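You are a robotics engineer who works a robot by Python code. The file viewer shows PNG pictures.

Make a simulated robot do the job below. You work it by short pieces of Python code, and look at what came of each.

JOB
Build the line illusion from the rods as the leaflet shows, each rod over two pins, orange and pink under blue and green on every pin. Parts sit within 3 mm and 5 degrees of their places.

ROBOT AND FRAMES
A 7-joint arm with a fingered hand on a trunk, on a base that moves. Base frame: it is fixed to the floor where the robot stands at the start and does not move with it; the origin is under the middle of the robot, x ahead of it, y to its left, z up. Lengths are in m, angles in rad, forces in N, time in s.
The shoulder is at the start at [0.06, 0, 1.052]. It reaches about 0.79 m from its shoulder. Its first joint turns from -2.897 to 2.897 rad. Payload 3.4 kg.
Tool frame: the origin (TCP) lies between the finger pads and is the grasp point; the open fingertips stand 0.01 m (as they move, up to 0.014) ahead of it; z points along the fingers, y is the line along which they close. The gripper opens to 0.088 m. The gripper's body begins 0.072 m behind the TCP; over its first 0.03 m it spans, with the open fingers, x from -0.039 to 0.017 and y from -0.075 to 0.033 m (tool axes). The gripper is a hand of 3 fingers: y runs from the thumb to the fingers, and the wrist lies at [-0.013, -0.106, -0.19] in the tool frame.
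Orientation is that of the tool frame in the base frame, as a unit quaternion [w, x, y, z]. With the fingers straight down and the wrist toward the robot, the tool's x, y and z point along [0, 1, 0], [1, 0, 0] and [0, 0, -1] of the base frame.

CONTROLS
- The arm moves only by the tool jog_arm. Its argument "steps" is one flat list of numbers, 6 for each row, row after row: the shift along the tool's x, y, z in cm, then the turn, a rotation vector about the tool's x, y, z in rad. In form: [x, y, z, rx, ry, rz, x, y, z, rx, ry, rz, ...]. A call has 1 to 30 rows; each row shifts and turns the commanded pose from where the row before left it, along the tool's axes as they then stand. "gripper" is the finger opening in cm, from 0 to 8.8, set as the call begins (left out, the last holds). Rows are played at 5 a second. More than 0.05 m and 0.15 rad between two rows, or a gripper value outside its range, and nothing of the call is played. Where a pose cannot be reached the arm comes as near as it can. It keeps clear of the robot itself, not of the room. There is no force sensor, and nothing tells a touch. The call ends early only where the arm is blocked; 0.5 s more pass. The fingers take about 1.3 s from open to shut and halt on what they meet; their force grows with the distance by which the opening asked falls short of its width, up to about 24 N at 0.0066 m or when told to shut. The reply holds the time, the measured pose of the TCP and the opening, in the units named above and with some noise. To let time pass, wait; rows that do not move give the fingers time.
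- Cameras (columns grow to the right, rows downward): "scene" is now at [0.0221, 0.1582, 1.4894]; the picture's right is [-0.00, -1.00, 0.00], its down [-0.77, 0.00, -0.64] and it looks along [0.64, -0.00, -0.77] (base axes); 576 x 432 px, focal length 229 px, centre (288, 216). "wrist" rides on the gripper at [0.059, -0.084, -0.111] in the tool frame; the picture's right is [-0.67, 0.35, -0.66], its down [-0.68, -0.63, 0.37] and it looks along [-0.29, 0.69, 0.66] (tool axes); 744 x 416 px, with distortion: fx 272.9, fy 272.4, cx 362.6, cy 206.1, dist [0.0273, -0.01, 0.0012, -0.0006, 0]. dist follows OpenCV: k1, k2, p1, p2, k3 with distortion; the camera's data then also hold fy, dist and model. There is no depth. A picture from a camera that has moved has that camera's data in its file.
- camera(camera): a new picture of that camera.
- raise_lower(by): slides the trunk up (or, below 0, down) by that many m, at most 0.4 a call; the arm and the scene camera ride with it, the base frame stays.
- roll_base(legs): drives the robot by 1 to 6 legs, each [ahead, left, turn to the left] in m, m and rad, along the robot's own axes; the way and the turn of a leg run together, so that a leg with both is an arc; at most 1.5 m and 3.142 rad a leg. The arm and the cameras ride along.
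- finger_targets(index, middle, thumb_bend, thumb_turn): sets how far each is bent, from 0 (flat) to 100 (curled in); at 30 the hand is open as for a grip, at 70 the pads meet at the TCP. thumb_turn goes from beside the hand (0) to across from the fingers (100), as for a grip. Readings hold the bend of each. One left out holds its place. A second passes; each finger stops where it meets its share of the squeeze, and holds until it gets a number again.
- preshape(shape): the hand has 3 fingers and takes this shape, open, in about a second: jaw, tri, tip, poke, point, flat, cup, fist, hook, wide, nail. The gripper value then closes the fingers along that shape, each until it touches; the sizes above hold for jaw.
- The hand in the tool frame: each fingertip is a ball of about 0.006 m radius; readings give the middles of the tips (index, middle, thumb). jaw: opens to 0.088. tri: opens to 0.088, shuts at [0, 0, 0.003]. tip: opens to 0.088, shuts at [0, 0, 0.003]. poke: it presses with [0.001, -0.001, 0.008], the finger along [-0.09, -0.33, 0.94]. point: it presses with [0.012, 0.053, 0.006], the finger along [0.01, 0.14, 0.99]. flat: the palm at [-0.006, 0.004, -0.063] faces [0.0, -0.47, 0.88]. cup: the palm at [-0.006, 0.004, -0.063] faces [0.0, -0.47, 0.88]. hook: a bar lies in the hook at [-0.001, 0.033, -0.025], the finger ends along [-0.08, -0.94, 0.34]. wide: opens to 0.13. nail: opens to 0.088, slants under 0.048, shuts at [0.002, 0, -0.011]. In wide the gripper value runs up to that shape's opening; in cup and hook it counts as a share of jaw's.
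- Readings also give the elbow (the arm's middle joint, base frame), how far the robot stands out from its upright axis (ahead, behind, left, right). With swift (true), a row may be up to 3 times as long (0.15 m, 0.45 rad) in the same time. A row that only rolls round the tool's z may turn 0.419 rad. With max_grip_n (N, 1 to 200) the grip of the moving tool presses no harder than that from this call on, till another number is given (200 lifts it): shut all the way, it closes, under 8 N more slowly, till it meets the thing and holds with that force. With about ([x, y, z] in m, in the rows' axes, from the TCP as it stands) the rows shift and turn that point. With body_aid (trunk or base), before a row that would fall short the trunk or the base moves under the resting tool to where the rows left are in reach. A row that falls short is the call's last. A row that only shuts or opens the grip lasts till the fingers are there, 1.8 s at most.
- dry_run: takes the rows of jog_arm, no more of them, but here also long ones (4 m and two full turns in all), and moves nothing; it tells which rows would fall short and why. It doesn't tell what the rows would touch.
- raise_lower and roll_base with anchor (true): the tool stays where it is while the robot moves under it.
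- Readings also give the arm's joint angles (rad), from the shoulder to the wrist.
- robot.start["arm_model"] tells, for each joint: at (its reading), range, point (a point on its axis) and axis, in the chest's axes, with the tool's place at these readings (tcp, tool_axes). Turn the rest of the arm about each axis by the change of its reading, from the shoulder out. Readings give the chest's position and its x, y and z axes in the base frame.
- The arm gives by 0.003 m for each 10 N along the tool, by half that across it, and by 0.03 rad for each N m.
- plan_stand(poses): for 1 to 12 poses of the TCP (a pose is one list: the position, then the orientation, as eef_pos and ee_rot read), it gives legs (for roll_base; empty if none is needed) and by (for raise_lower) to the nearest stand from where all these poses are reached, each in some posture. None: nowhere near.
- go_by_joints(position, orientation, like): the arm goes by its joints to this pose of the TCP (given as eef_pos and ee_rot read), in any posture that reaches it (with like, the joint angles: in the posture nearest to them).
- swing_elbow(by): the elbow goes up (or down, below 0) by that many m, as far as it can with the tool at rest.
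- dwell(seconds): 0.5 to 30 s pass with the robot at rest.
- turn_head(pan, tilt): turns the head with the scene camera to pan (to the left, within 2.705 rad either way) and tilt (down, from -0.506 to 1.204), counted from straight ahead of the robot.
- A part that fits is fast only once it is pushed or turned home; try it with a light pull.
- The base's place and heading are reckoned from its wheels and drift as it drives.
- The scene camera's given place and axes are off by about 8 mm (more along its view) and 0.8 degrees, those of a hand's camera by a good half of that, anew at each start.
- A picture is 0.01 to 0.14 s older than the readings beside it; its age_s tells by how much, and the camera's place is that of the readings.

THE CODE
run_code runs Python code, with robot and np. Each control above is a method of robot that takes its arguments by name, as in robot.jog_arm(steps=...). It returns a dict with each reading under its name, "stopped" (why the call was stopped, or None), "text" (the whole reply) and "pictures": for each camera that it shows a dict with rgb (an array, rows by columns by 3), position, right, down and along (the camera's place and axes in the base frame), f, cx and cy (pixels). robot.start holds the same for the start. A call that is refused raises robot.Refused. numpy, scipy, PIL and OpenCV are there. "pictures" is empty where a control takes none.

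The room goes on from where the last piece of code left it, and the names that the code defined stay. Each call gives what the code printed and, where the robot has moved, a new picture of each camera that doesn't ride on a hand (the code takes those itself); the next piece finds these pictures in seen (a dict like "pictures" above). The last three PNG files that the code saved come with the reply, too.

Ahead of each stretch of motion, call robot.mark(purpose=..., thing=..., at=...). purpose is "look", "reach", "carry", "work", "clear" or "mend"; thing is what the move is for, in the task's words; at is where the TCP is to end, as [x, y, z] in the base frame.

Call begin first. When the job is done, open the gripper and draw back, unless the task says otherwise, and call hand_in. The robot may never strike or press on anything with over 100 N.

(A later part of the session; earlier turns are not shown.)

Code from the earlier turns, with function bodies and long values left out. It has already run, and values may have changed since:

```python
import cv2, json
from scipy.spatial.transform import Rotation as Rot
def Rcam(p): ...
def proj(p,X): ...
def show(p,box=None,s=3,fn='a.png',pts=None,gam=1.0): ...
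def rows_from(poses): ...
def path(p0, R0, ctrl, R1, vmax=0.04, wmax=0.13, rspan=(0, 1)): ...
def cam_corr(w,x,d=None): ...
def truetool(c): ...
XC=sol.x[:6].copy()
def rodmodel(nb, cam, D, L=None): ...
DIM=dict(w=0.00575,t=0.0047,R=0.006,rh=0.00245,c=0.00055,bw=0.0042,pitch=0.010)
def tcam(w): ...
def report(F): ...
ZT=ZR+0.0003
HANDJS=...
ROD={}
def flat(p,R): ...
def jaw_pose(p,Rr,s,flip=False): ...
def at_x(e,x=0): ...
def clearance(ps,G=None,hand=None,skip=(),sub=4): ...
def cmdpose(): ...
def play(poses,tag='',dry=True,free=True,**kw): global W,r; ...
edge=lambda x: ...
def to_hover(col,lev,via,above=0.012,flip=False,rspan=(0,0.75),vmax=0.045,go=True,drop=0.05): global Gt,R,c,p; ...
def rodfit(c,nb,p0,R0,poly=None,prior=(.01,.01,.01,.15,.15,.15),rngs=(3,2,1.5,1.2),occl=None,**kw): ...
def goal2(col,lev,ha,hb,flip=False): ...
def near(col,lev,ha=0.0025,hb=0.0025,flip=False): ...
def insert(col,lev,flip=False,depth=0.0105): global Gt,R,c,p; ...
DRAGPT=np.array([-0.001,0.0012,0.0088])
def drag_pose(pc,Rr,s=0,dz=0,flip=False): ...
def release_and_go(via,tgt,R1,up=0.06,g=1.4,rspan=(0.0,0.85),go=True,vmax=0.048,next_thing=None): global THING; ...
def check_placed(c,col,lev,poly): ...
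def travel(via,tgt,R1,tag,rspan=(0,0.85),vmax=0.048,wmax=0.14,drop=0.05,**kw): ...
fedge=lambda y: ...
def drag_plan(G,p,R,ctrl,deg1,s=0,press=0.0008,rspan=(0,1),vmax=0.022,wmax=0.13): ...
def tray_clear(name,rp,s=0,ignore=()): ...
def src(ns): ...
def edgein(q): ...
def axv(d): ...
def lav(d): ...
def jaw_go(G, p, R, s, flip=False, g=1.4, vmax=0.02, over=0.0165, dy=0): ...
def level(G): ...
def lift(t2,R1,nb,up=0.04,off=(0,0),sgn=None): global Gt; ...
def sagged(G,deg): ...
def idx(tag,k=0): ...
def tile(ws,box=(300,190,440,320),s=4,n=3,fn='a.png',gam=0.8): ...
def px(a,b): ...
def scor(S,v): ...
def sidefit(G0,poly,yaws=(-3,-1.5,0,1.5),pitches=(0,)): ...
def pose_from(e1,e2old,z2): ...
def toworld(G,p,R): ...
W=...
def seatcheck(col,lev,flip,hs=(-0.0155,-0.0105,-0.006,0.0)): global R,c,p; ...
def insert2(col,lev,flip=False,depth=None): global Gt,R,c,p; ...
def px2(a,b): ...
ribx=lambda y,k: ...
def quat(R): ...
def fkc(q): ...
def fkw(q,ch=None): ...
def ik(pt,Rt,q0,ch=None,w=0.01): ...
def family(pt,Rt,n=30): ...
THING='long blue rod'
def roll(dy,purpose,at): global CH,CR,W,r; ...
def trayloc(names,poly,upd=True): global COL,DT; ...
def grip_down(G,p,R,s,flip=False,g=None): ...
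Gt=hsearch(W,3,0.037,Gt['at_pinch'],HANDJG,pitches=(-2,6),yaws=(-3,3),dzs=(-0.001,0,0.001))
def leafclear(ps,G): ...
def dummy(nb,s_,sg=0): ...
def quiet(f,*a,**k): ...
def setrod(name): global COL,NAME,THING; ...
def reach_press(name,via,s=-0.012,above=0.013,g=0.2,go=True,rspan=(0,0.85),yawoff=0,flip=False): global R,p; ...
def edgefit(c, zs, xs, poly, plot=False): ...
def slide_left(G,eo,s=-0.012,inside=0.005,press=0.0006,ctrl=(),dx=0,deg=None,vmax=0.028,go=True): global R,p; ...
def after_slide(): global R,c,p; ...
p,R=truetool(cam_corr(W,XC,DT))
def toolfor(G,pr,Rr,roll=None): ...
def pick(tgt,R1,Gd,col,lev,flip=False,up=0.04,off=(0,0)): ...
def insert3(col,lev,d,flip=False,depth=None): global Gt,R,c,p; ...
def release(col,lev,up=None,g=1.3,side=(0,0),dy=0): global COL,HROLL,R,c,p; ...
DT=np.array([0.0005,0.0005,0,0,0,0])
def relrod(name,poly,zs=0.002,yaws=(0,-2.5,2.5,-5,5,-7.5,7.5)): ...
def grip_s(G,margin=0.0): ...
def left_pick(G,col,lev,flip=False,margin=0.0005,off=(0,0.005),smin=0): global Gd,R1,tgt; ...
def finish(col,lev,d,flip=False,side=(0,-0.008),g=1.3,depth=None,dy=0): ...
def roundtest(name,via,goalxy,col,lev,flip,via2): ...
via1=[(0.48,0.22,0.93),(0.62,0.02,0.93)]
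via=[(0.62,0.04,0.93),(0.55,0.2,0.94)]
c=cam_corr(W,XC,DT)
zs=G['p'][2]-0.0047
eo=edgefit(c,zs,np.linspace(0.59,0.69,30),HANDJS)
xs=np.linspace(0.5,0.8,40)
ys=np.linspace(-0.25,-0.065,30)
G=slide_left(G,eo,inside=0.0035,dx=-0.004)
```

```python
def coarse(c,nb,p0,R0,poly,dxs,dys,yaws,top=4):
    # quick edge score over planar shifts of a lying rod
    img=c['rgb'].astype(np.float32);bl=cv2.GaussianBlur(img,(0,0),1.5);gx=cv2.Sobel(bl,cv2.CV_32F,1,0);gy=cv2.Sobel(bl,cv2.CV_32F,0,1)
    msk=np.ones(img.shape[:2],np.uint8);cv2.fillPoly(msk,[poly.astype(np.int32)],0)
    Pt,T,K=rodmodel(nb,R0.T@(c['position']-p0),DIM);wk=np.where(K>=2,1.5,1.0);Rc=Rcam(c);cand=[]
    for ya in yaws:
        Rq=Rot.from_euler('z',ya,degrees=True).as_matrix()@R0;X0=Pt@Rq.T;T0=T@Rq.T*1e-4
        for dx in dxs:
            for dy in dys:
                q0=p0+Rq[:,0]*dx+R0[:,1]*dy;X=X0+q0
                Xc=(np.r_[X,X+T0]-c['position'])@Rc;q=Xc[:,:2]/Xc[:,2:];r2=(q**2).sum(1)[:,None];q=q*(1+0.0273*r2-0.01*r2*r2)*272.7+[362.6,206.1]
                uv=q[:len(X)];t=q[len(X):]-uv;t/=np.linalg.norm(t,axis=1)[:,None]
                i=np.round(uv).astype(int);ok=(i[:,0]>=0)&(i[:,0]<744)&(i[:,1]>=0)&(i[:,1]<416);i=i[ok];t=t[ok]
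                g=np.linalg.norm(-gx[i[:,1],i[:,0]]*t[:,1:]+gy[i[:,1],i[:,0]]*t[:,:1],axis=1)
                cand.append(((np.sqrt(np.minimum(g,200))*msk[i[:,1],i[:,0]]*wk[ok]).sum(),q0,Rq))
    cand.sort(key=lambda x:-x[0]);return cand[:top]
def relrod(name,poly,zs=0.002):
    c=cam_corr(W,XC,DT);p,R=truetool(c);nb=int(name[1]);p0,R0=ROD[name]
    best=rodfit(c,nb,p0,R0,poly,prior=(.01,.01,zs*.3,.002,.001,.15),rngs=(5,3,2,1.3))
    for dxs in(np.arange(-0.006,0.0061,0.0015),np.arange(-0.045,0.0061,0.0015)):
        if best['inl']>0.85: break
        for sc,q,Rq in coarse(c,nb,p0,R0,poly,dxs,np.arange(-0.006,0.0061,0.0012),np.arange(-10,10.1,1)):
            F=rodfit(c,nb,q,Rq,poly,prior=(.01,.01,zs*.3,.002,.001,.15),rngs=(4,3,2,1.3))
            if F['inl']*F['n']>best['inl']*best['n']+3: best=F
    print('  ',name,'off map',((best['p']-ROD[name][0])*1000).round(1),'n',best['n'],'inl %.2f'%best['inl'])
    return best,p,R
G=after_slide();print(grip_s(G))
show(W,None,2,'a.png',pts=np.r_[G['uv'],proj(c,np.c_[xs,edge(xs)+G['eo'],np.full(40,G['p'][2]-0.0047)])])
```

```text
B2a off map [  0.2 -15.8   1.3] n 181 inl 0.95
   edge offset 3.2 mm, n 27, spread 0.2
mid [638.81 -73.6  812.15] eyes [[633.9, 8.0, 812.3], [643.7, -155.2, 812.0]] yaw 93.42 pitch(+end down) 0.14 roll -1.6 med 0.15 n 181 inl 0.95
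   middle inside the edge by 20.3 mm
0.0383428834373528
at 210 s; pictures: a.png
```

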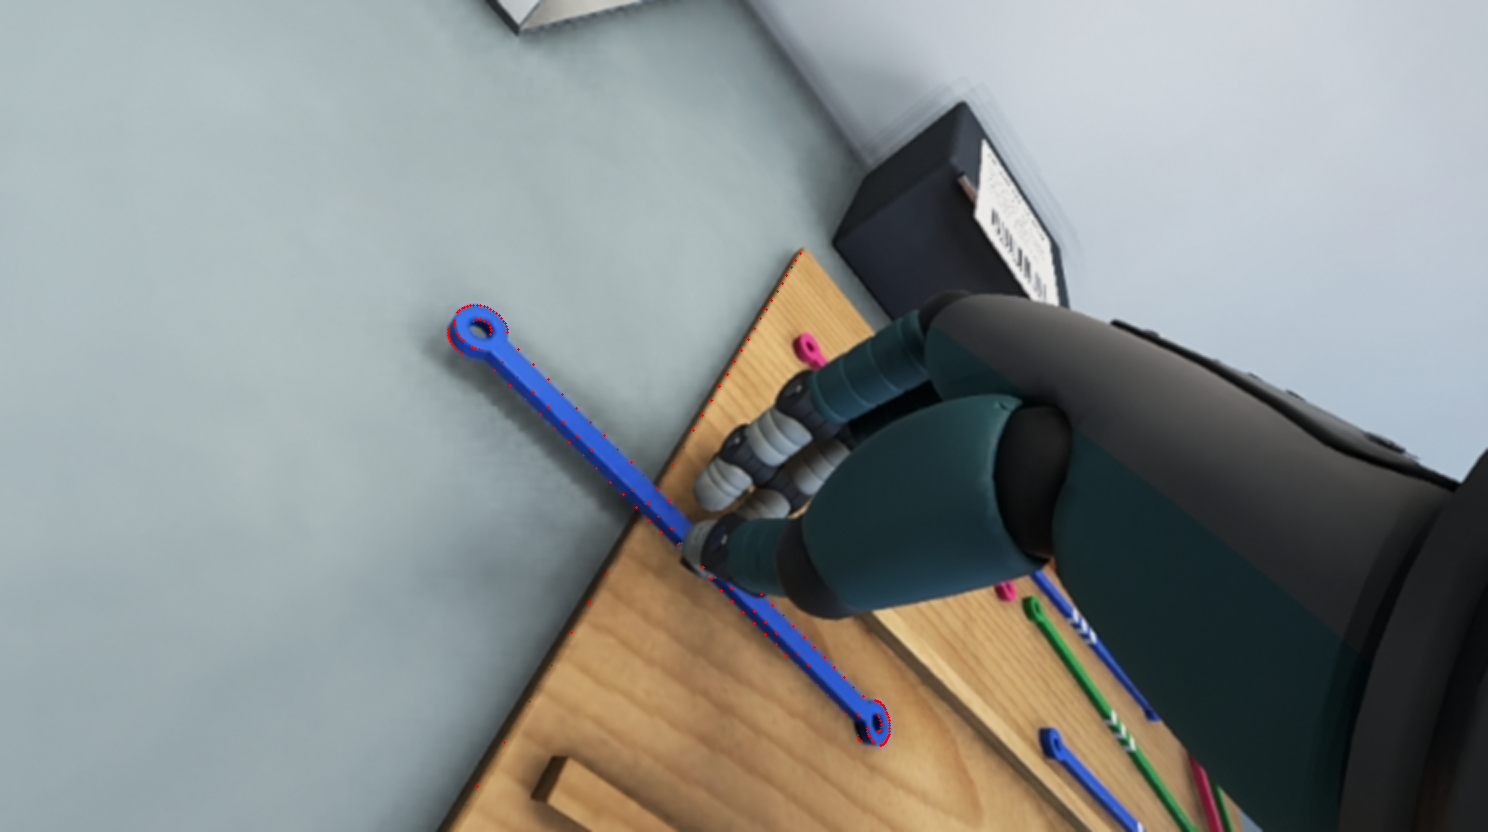

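```python
t,Rq=toolfor(dummy(2,0.0385),*goal2('B',1,-0.0085,-0.0085));clearance([(t+[0,0,0.03],Rq),(t,Rq)])
left_pick(G,'B',1,off=(-0.003,0.008))
ps=to_hover('B',1,via,above=0.012,go=False,drop=0.03);leafclear(ps,Gt)
show(W,None,2,'a.png',pts=Gt['uv'])
```

```text
clearance hand 2.8 mm B0 6 0 
jaw down 5 rows  p [ 0.6345 -0.0361  0.8145] err [-0.8 -1.2  0.7] [0.22 0.3  0.13] gap 0.0116 q [1.244, 1.269, 1.248, 1.943, -1.979, 0.73, 1.037] t 211.3
   at pinch [0.  1.6 2.5] inl 0.96 147
mid [-37.27   1.69   2.34] eyes [[44.5, 1.4, 2.6], [-119.0, 2.0, 2.1]] yaw -0.19 pitch(+end down) 0.18 roll 1.2 med 0.12 n 147 inl 0.96
close 4 rows  p [ 0.6344 -0.0372  0.8114] err [-0.9 -2.3 -1.5] [0.12 0.28 0.21] gap 0.0034 q [1.244, 1.271, 1.246, 1.943, -1.983, 0.73, 1.038] t 212.9
mid [-36.91   2.34   0.2 ] eyes [[44.8, 2.6, 2.9], [-118.6, 2.1, -2.5]] yaw 0.20 pitch(+end down) 1.89 roll -1.2 med 0.13 n 149 inl 0.99
    at pinch [0.  2.5 1.4]
lift 4 rows  p [ 0.6323 -0.0286  0.8527] err [-0.  -1.7 -0.2] [0.17 0.3  0.18] gap 0.0019 q [1.271, 1.206, 1.342, 1.972, -1.864, 0.782, 0.993] t 214.4
mid [-37.28   2.56   2.97] eyes [[44.5, 2.6, 2.2], [-119.0, 2.5, 3.8]] yaw 0.05 pitch(+end down) -0.57 roll 0.5 med 0.15 n 152 inl 0.95
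    at pinch [0.  2.6 2.6]
  clearance hand 22.4 mm B0 6 21 | rod 10.5 mm (np.str_('NW2'), 21)
  rows 22 yaw 109.9
every row is in reach
fingertips at the last pose, as now bent (base frame): [[0.492, 0.365, 0.862], [0.505, 0.37, 0.861], [0.502, 0.352, 0.862]]
  ahead of the leaflet foot by 48 mm
at 214 s; pictures: scene, a.png
```

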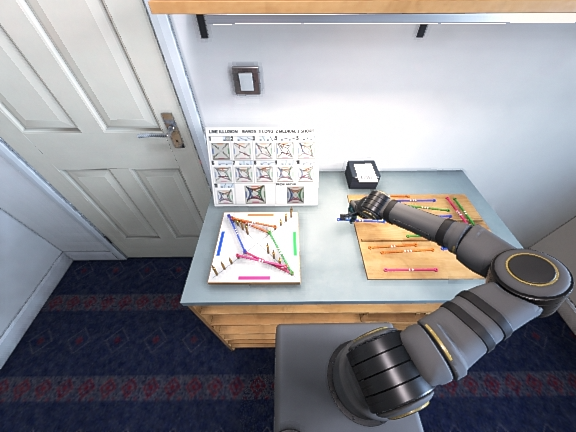

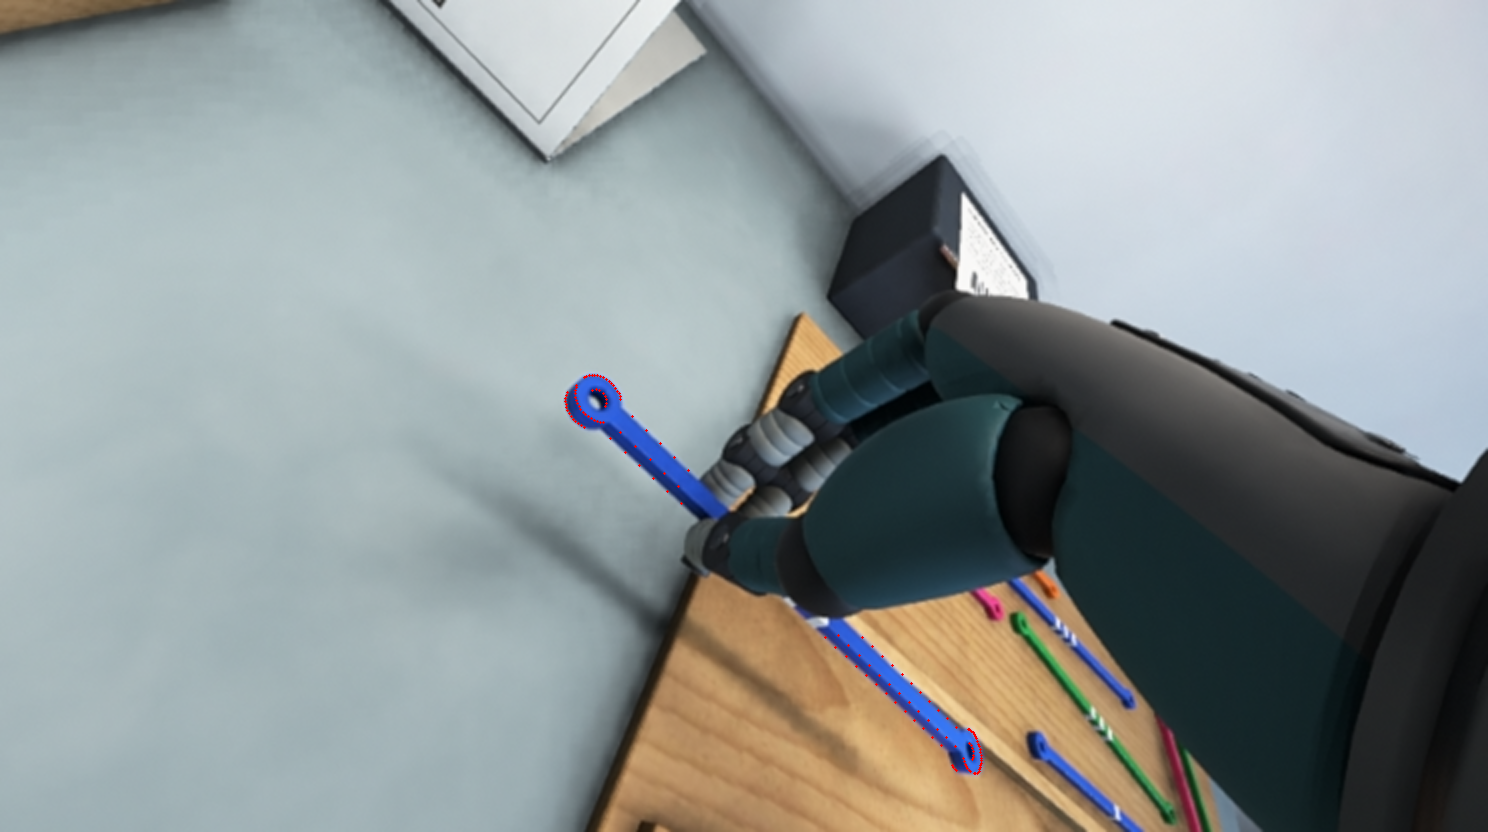

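```python
d=to_hover('B',1,via,above=0.012,drop=0.03)
show(W,None,2,'a.png',pts=np.r_[Gt['uv'],c['uvb']])
assert Gt['inl']>0.6 and abs(d[:,:2]).max()<9
d=near('B',1,0.0035,0.0035)
show(W,(180,100,560,416),4,'b.png',pts=np.r_[Gt['uv'],c['uvb']],gam=0.7)
```

```text
clearance hand 22.4 mm B0 6 21 | rod 10.5 mm (np.str_('NW2'), 21)
  rows 22 yaw 109.9
B1 hover 22 rows  p [0.4985 0.357  0.8669] err [ 0.3 -2.4  1.6] [-0.12 -0.14  0.12] gap 0.0024 q [0.3, 1.548, 1.567, 1.443, -1.126, 1.061, -0.764] t 220.1
mid [-37.05   0.61   2.42] eyes [[44.6, 5.2, 2.9], [-118.7, -4.0, 1.9]] yaw 3.24 pitch(+end down) 0.37 roll 0.7 med 0.15 n 153 inl 0.82
    at pinch [0.  2.7 2.7]
  board d [ 2.3  1.2 -0.1 -3.5  0.1 -4.7] n 181 med 0.15 inl 0.87
  eye-pin (along, across, underside over tip) +end [ 0.1 -0.1 11.5]  -end [ 0.2 10.1 14.4]
Traceback (most recent call last):
  File "code148", line 3, in <module>
    assert Gt['inl']>0.6 and abs(d[:,:2]).max()<9
           ^^^^^^^^^^^^^^^^^^^^^^^^^^^^^^^^^^^^^^
AssertionError
at 220 s; pictures: scene, a.png
```

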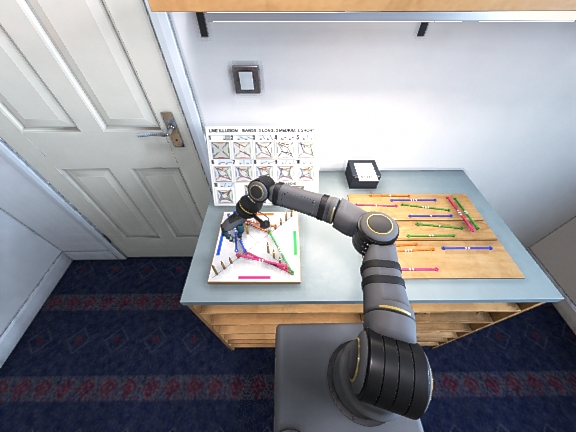

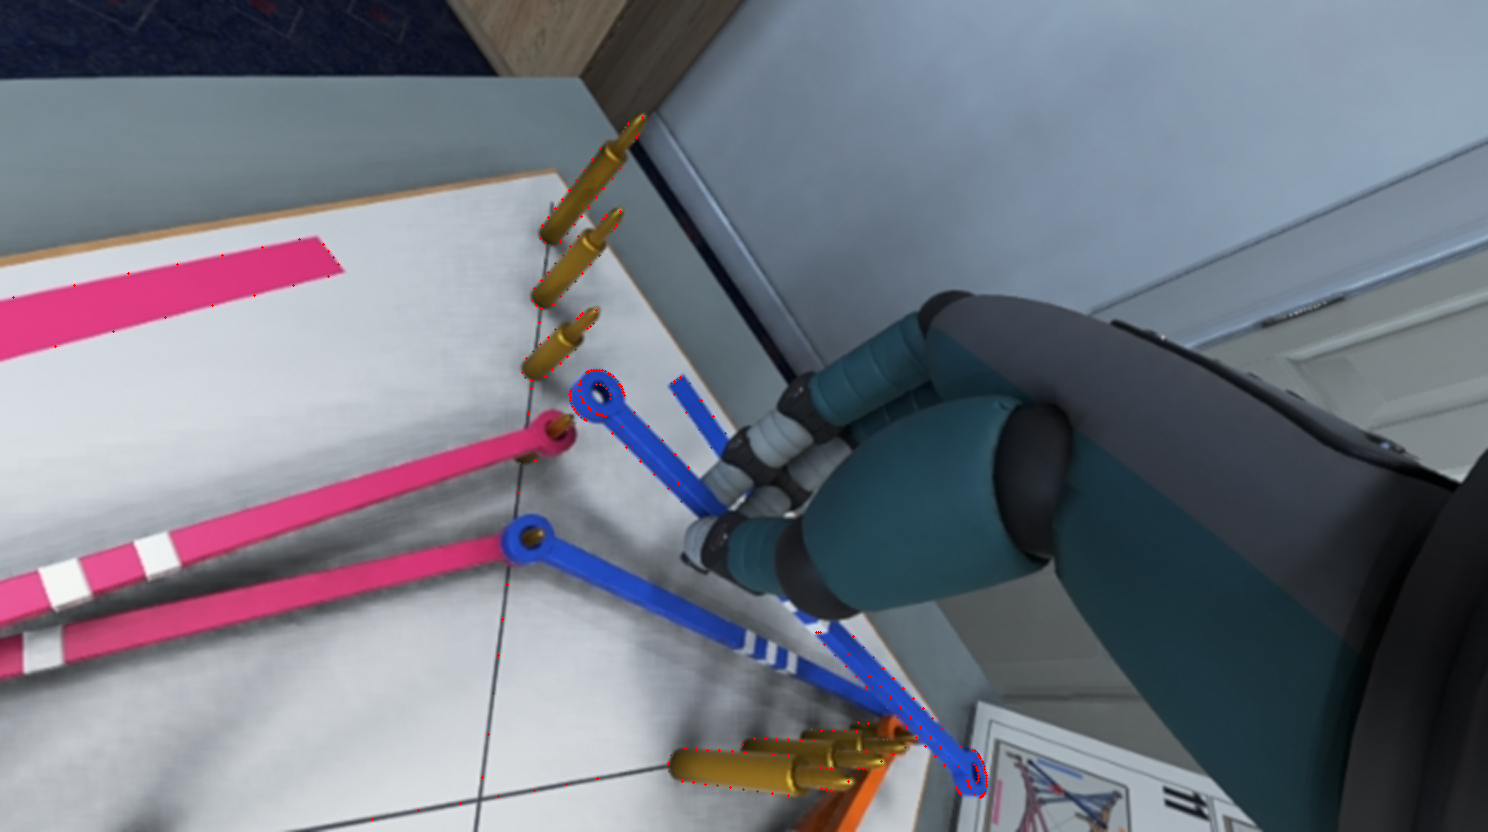

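```python
d=near('B',1,0.0035,0.0035)
show(W,(180,100,560,416),4,'b.png',pts=np.r_[Gt['uv'],c['uvb']],gam=0.7)
```

```text
B1 near 3 rows  p [0.4982 0.3609 0.8578] err [-2.4  0.6  0.2] [-0.34 -0.12 -0.42] gap 0.0032 q [0.258, 1.576, 1.567, 1.372, -1.096, 1.108, -0.86] t 221.4
mid [-37.1    0.37   3.64] eyes [[44.5, 3.4, 0.1], [-118.7, -2.7, 7.2]] yaw 2.14 pitch(+end down) -2.51 roll 0.0 med 0.18 n 156 inl 0.84
    at pinch [0.  1.8 2. ]
  board d [ 2.6 -0.2  0.2 -3.2 -0.3 -3.8] n 170 med 0.20 inl 0.86
  eye-pin (along, across, underside over tip) +end [-0.4  2.2  6.4]  -end [-0.4 -1.5 -1.7]
at 221 s; pictures: scene, b.png
```

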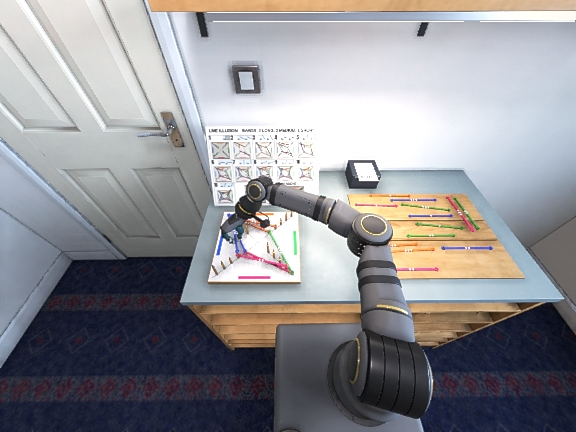

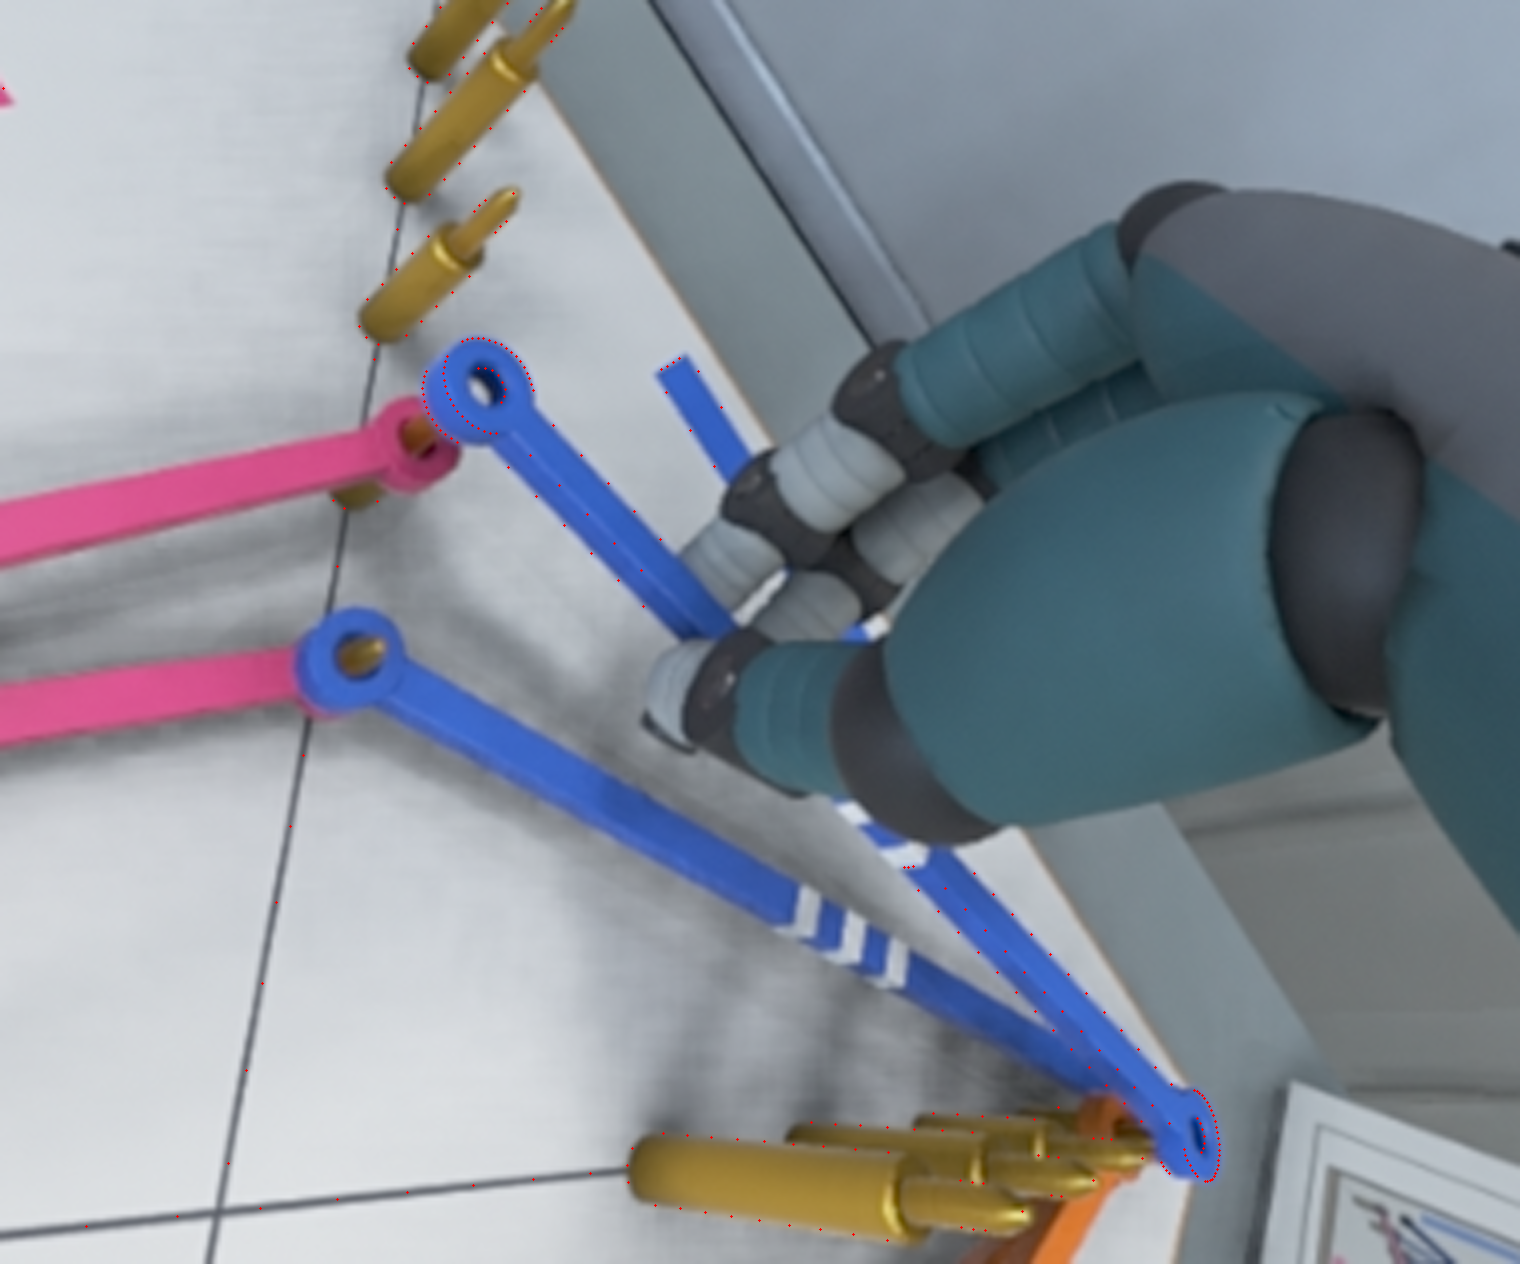

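```python
d,G=finish('B',1,d,side=(0.004,-0.008))
```

```text
B1 insert 6 rows  p [0.4969 0.3609 0.8449] err [-3.2 -0.4 -0. ] [ 0.01 -0.06 -0.48] gap 0.0021 q [0.293, 1.592, 1.55, 1.447, -1.168, 1.038, -0.822] t 223.1
  board d [ 3.1 -0.2  0.6 -1.6 -0.3 -4.4] n 158 med 0.17 inl 0.92
   inl 0.84 n 123
  eye-pin (along, across, underside over tip) +end [ 0.3  0.3 -7.5]  -end [ 0.   0.4 -9.4]
  clearance hand 18.3 mm B0 6 0 
release 5 rows  p [0.5006 0.3529 0.8944] err [ 0.1 -1.8  0.5] [-0.04 -0.2  -0.25] gap 0.0106 q [0.314, 1.504, 1.611, 1.449, -1.096, 1.11, -0.806] t 225.5
  board d [ 3.   0.1  0.5 -2.3  0.2 -4.1] n 188 med 0.15 inl 0.93
  placed B 1 eye errors mm [[0.1, 0.5, 0.6], [-0.1, 0.5, 0.3]] n 164 inl 0.76
at 226 s; pictures: scene, a.png, b.png
```

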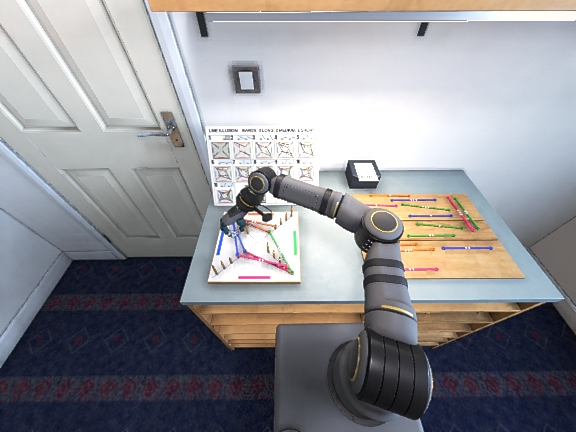

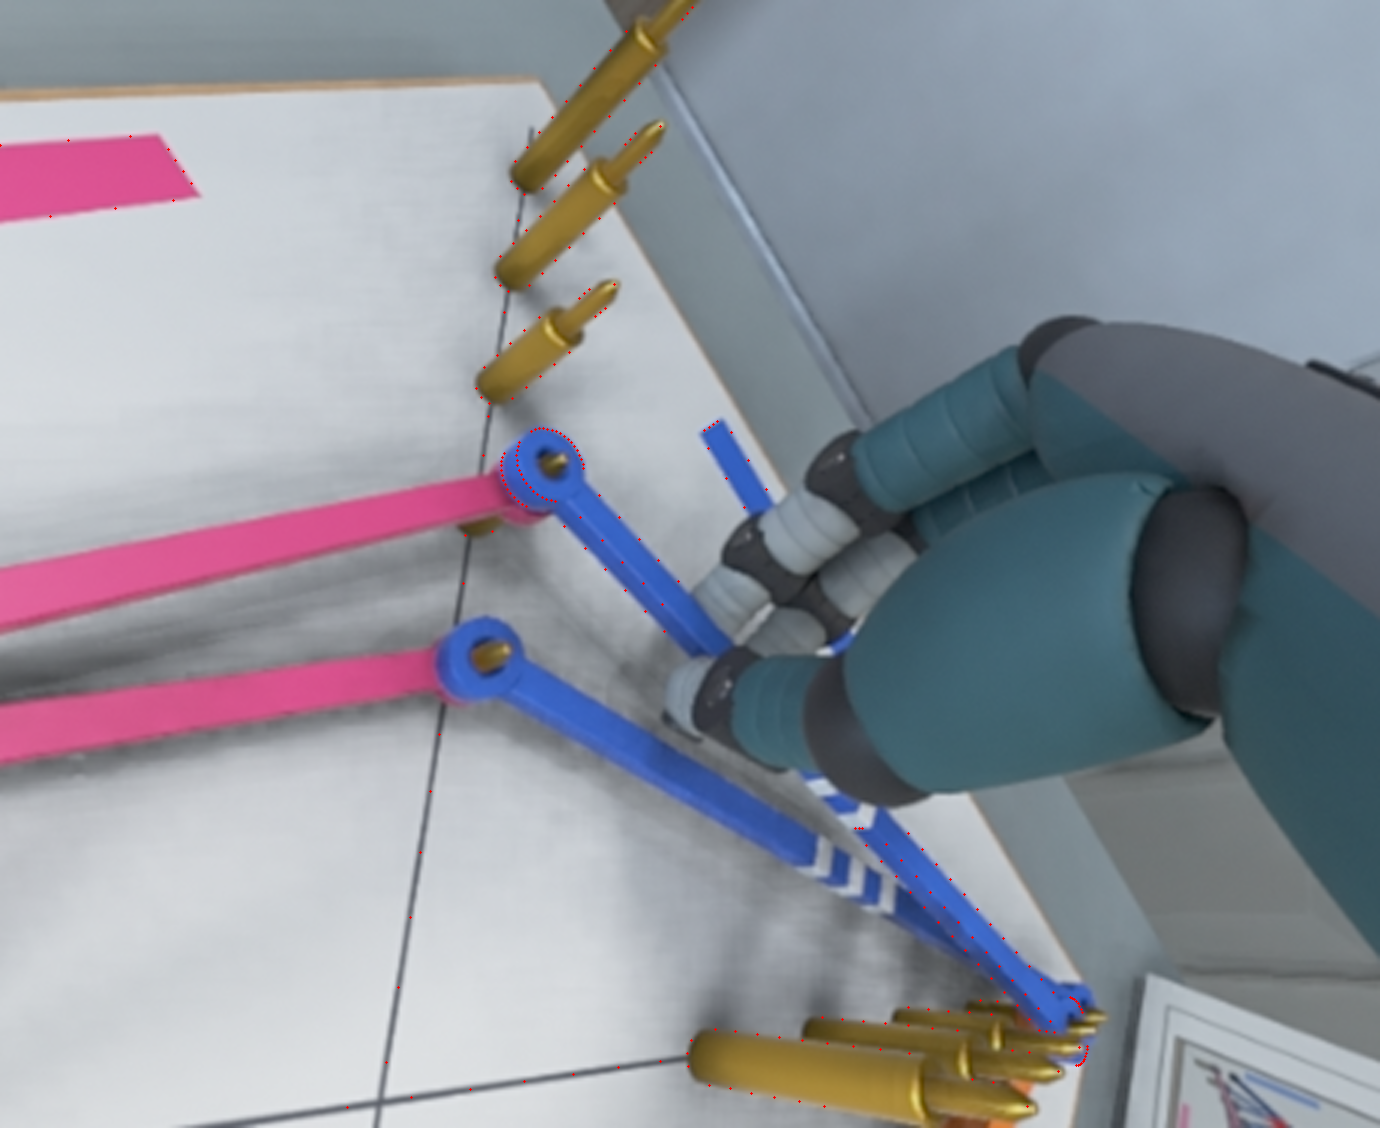

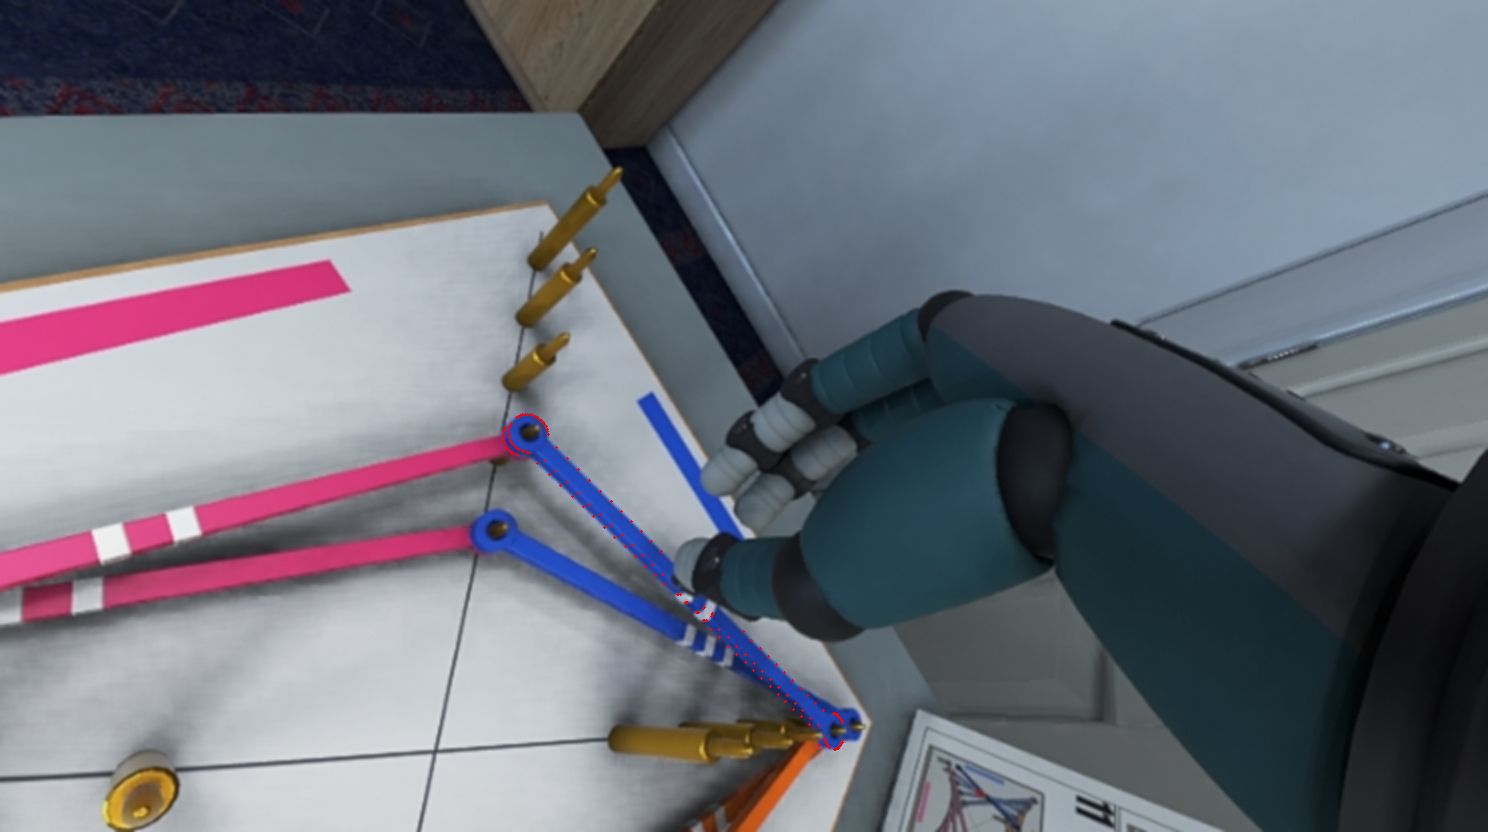

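```python
show(W,(380,330,460,390),12,'b.png',gam=0.7)
DRAG0=DRAGPT.copy();THUMBPT=np.array([0.0,-0.0055,0.0100])
DRAGPT=THUMBPT
via1=[(0.53,0.28,0.93),(0.62,0.0,0.94)];via=[(0.60,0.03,0.93),(0.56,0.12,0.94)]
roundtest('G2a',via1,(0.61,-0.062),'G',1,True,via)
```

```text
clearance hand 36.0 mm NW4 3 2 
22 every row is in reach
fingertips at the last pose, as now bent (base frame): [[0.64, -0.326, 0.83], [0.642, -0.34, 0.829], [0.615, -0.334, 0.83]]
17 every row is in reach
fingertips at the last pose, as now bent (base frame): [[0.544, 0.214, 0.839], [0.53, 0.208, 0.838], [0.53, 0.235, 0.839]]
at 226 s; pictures: scene, b.png
```

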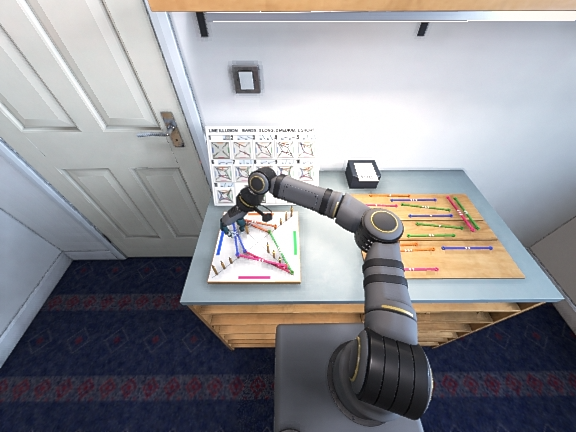

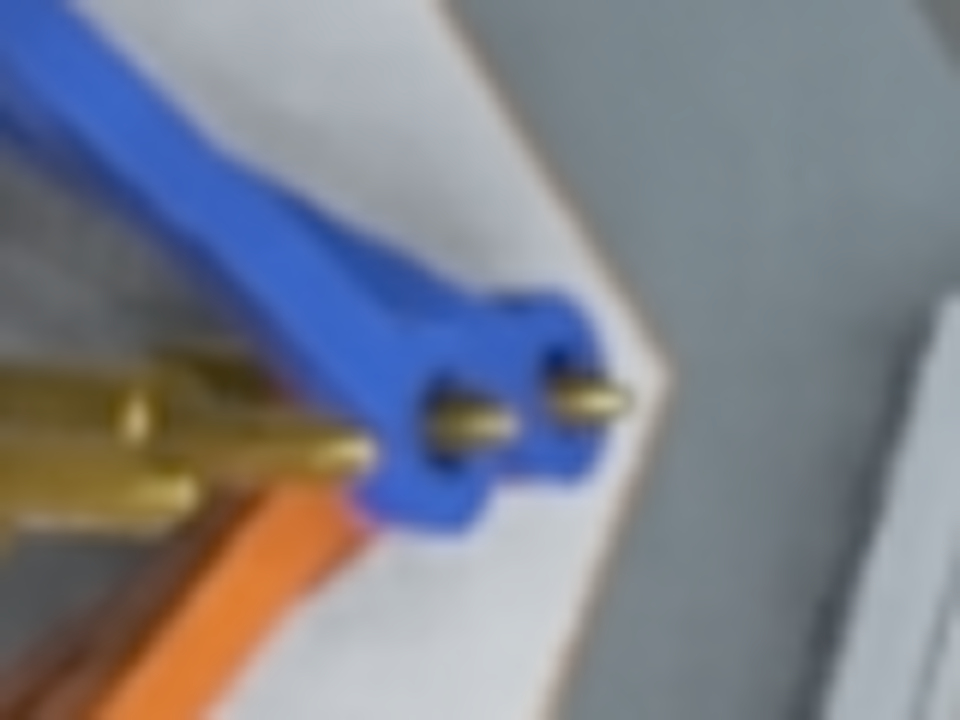

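```python
G=reach_press('G2a',via1,s=-0.010)
c=cam_corr(W,XC,DT);zs=G['p'][2]-0.0047
ys=np.linspace(-0.42,-0.08,60)
show(W,None,2,'a.png',pts=np.r_[G['uv'],proj(c,np.c_[ribx(ys,0)+0.0085,ys,np.full(60,zs+0.0088)])])
print(R.T@(G['p']-p))
```

```text
clearance hand 36.0 mm NW4 3 2 
G2a hover 21 rows  p [ 0.627  -0.3314  0.835 ] err [-0.8 -0.4  1.2] [-0.24 -0.09  0.21] gap 0.0022 q [1.553, 1.553, 1.473, 1.251, -1.293, 0.867, -0.386] t 230.7
   G2a off map [0.7 0.8 0.5] n 207 inl 0.96
mid [ 622.43 -320.29  811.38] eyes [[613.3, -239.1, 811.4], [631.6, -401.5, 811.3]] yaw 96.42 pitch(+end down) 0.03 roll -1.6 med 0.13 n 207 inl 0.96
[ 0.0111 -0.004   0.0236]
at 231 s; pictures: scene, a.png
```

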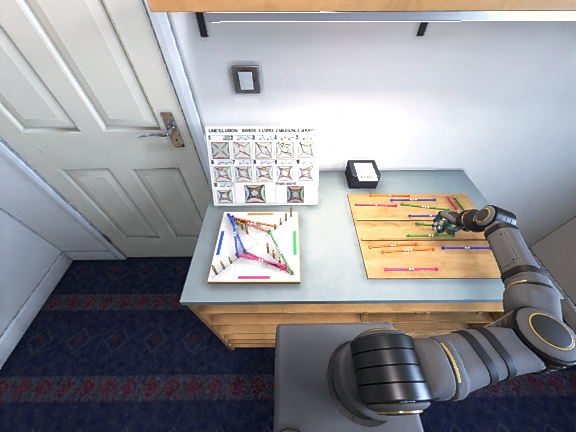

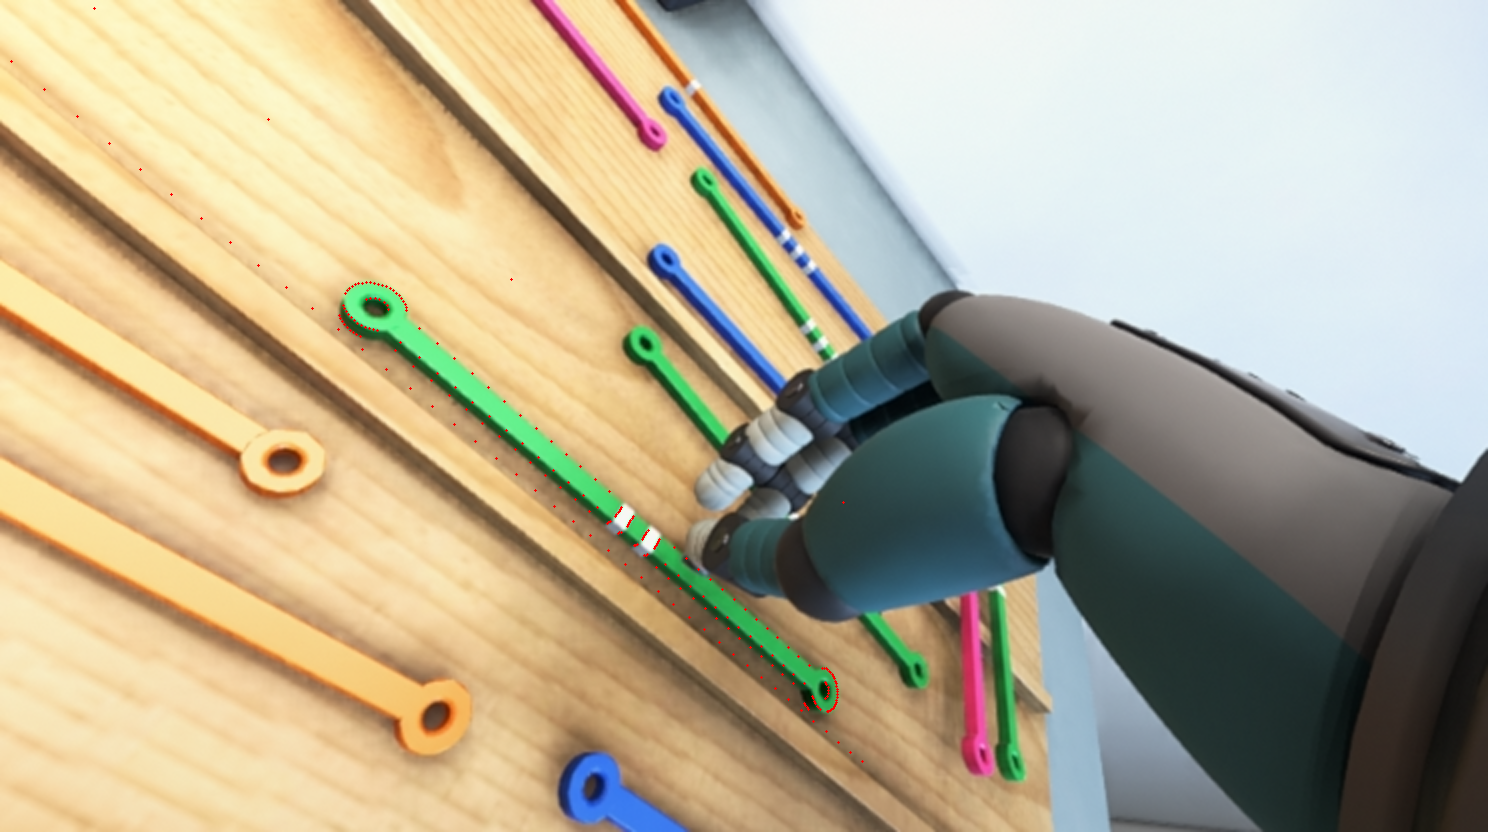

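```python
p,R=truetool(cam_corr(W,XC,DT))
pf,Rf=flat(G['p'],G['R']);x=Rf[:,0];yl=-Rf[:,1]
ps,rp=drag_plan(G,p,R,[(pf+x*0.01+yl*0.006)[:2],(pf+x*0.04+yl*0.009)[:2],(pf+x*0.08+yl*0.010)[:2]],6.4,s=-0.010,press=0.001,vmax=0.024)
robot.mark(purpose='work',thing=THING,at=[0.612,-0.07,0.82])
p,R=play(ps,'G2a slide a',free=False)
def pressed(nb,cx,gy,gz=0.0095):
    global Gt,p,R
    p,R=truetool(cam_corr(W,XC,DT));c_=tcam(W);best=None
    cand=coarse(c_,nb,np.array([cx,gy,gz]),np.diag([1.,-1,-1]),HANDJS,np.arange(-0.03,0.0061,0.0015),np.arange(-0.006,0.0061,0.0012),np.arange(-12,12.1,1))
    for sc,q,Rq in cand:
        F=rodfit(c_,nb,q,Rq,HANDJS,prior=(.01,.01,.002,.01,.003,.15),rngs=(4,3,2,1.3))
        if best is None or F['inl']*F['n']>best['inl']*best['n']+3: best=F
    Gt=best;report(Gt);print('   under the pads',(at_x(Gt['eyes'])*1000).round(1));return toworld(Gt,p,R)
Gw=pressed(2,0.010,-0.0055);report(Gw)
show(W,None,2,'a.png',pts=Gt['uv'])
```

```text
G2a slide a 9 rows  p [ 0.6312 -0.2486  0.8229] err [1.2 0.4 2.5] [ 0.2  -0.1  -0.41] gap 0.0033 q [1.567, 1.471, 1.384, 1.548, -1.438, 0.745, -0.047] t 233.1
mid [ 9.58 -5.67 11.7 ] eyes [[91.3, -5.5, 11.4], [-72.2, -5.9, 12.0]] yaw 0.13 pitch(+end down) -0.20 roll 1.7 med 0.13 n 201 inl 0.95
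   under the pads [ 0.  -5.7 11.7]
mid [ 624.92 -239.33  811.17] eyes [[615.4, -158.1, 811.3], [634.4, -320.5, 811.0]] yaw 96.67 pitch(+end down) 0.11 roll -1.5 med 0.13 n 201 inl 0.95
at 233 s; pictures: scene, a.png
```

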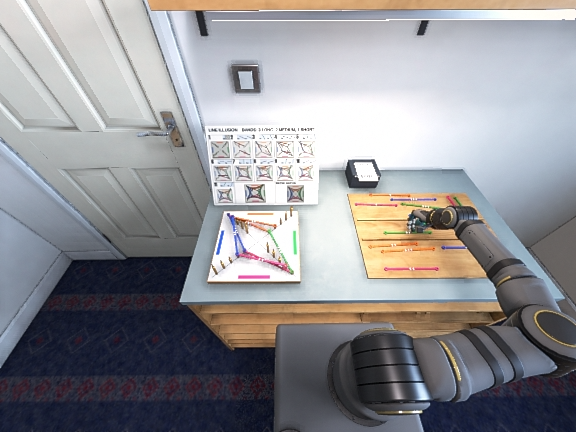

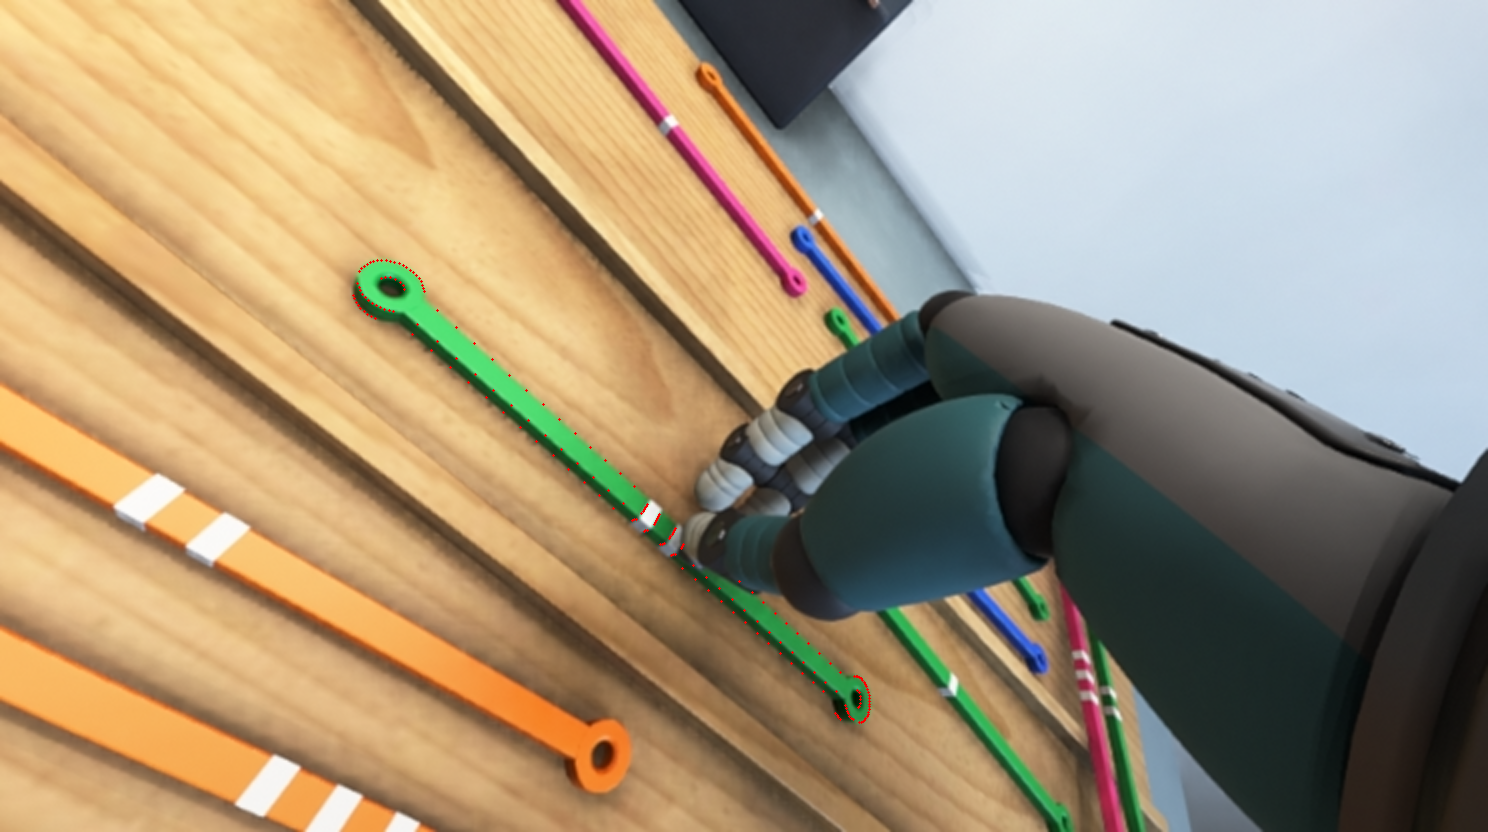

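```python
def slide_on(Gw,inside=0.006,eo=0.0033,dx=0,dz=0.0,vmax=0.035):
    global p,R
    p0,R0=cmdpose();pf,Rf=flat(Gw['p'],Gw['R']);x=Rf[:,0];st=pf+[dx,0,0];t=0
    for i in range(5): q=st+x*t;t+=(edge(q[0])+eo-inside-q[1])/x[1]
    goal=st+x*t;q=p0+(goal-pf)+[0,0,dz]
    ps=path(p0,R0,[p0+(goal-pf)*0.1+[0,0,dz],q],R0,vmax=vmax)+[(q,R0),(q+[0,0,0.004],R0),(q+[0,0,0.010],R0)]
    tray_clear(NAME,[(pf+(a-p0)*[1,1,0],Rf) for a,_ in ps],-0.01)
    robot.mark(purpose='work',thing=THING,at=list(map(float,q)))
    play(ps,NAME+' slide');ROD[NAME]=(np.r_[goal[:2],ZT],Rf);return after_slide()
G=slide_on(Gw,dz=0.0011,dx=0.003)
show(W,None,2,'a.png',pts=np.r_[G['uv'],proj(c,np.c_[xs,edge(xs)+G['eo'],np.full(40,G['p'][2]-0.0047)])])
```

```text
rod clear 27.8 mm of G1 | press point 43.2 mm from O2b
G2a slide 10 rows  p [ 0.6107 -0.0719  0.8308] err [-1.5  0.5  0.3] [-0.09 -0.09 -0.01] gap 0.003 q [1.435, 1.278, 1.344, 2.014, -1.859, 0.728, 0.791] t 235.8
   G2a off map [-3.6 -4.2  1.1] n 209 inl 0.94
   edge offset 3.4 mm, n 37, spread 0.2
mid [603.67 -66.86 811.94] eyes [[594.6, 14.4, 812.2], [612.8, -148.1, 811.7]] yaw 96.40 pitch(+end down) 0.16 roll -1.4 med 0.12 n 209 inl 0.94
   middle inside the edge by 9.9 mm
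at 236 s; pictures: scene, a.png
```

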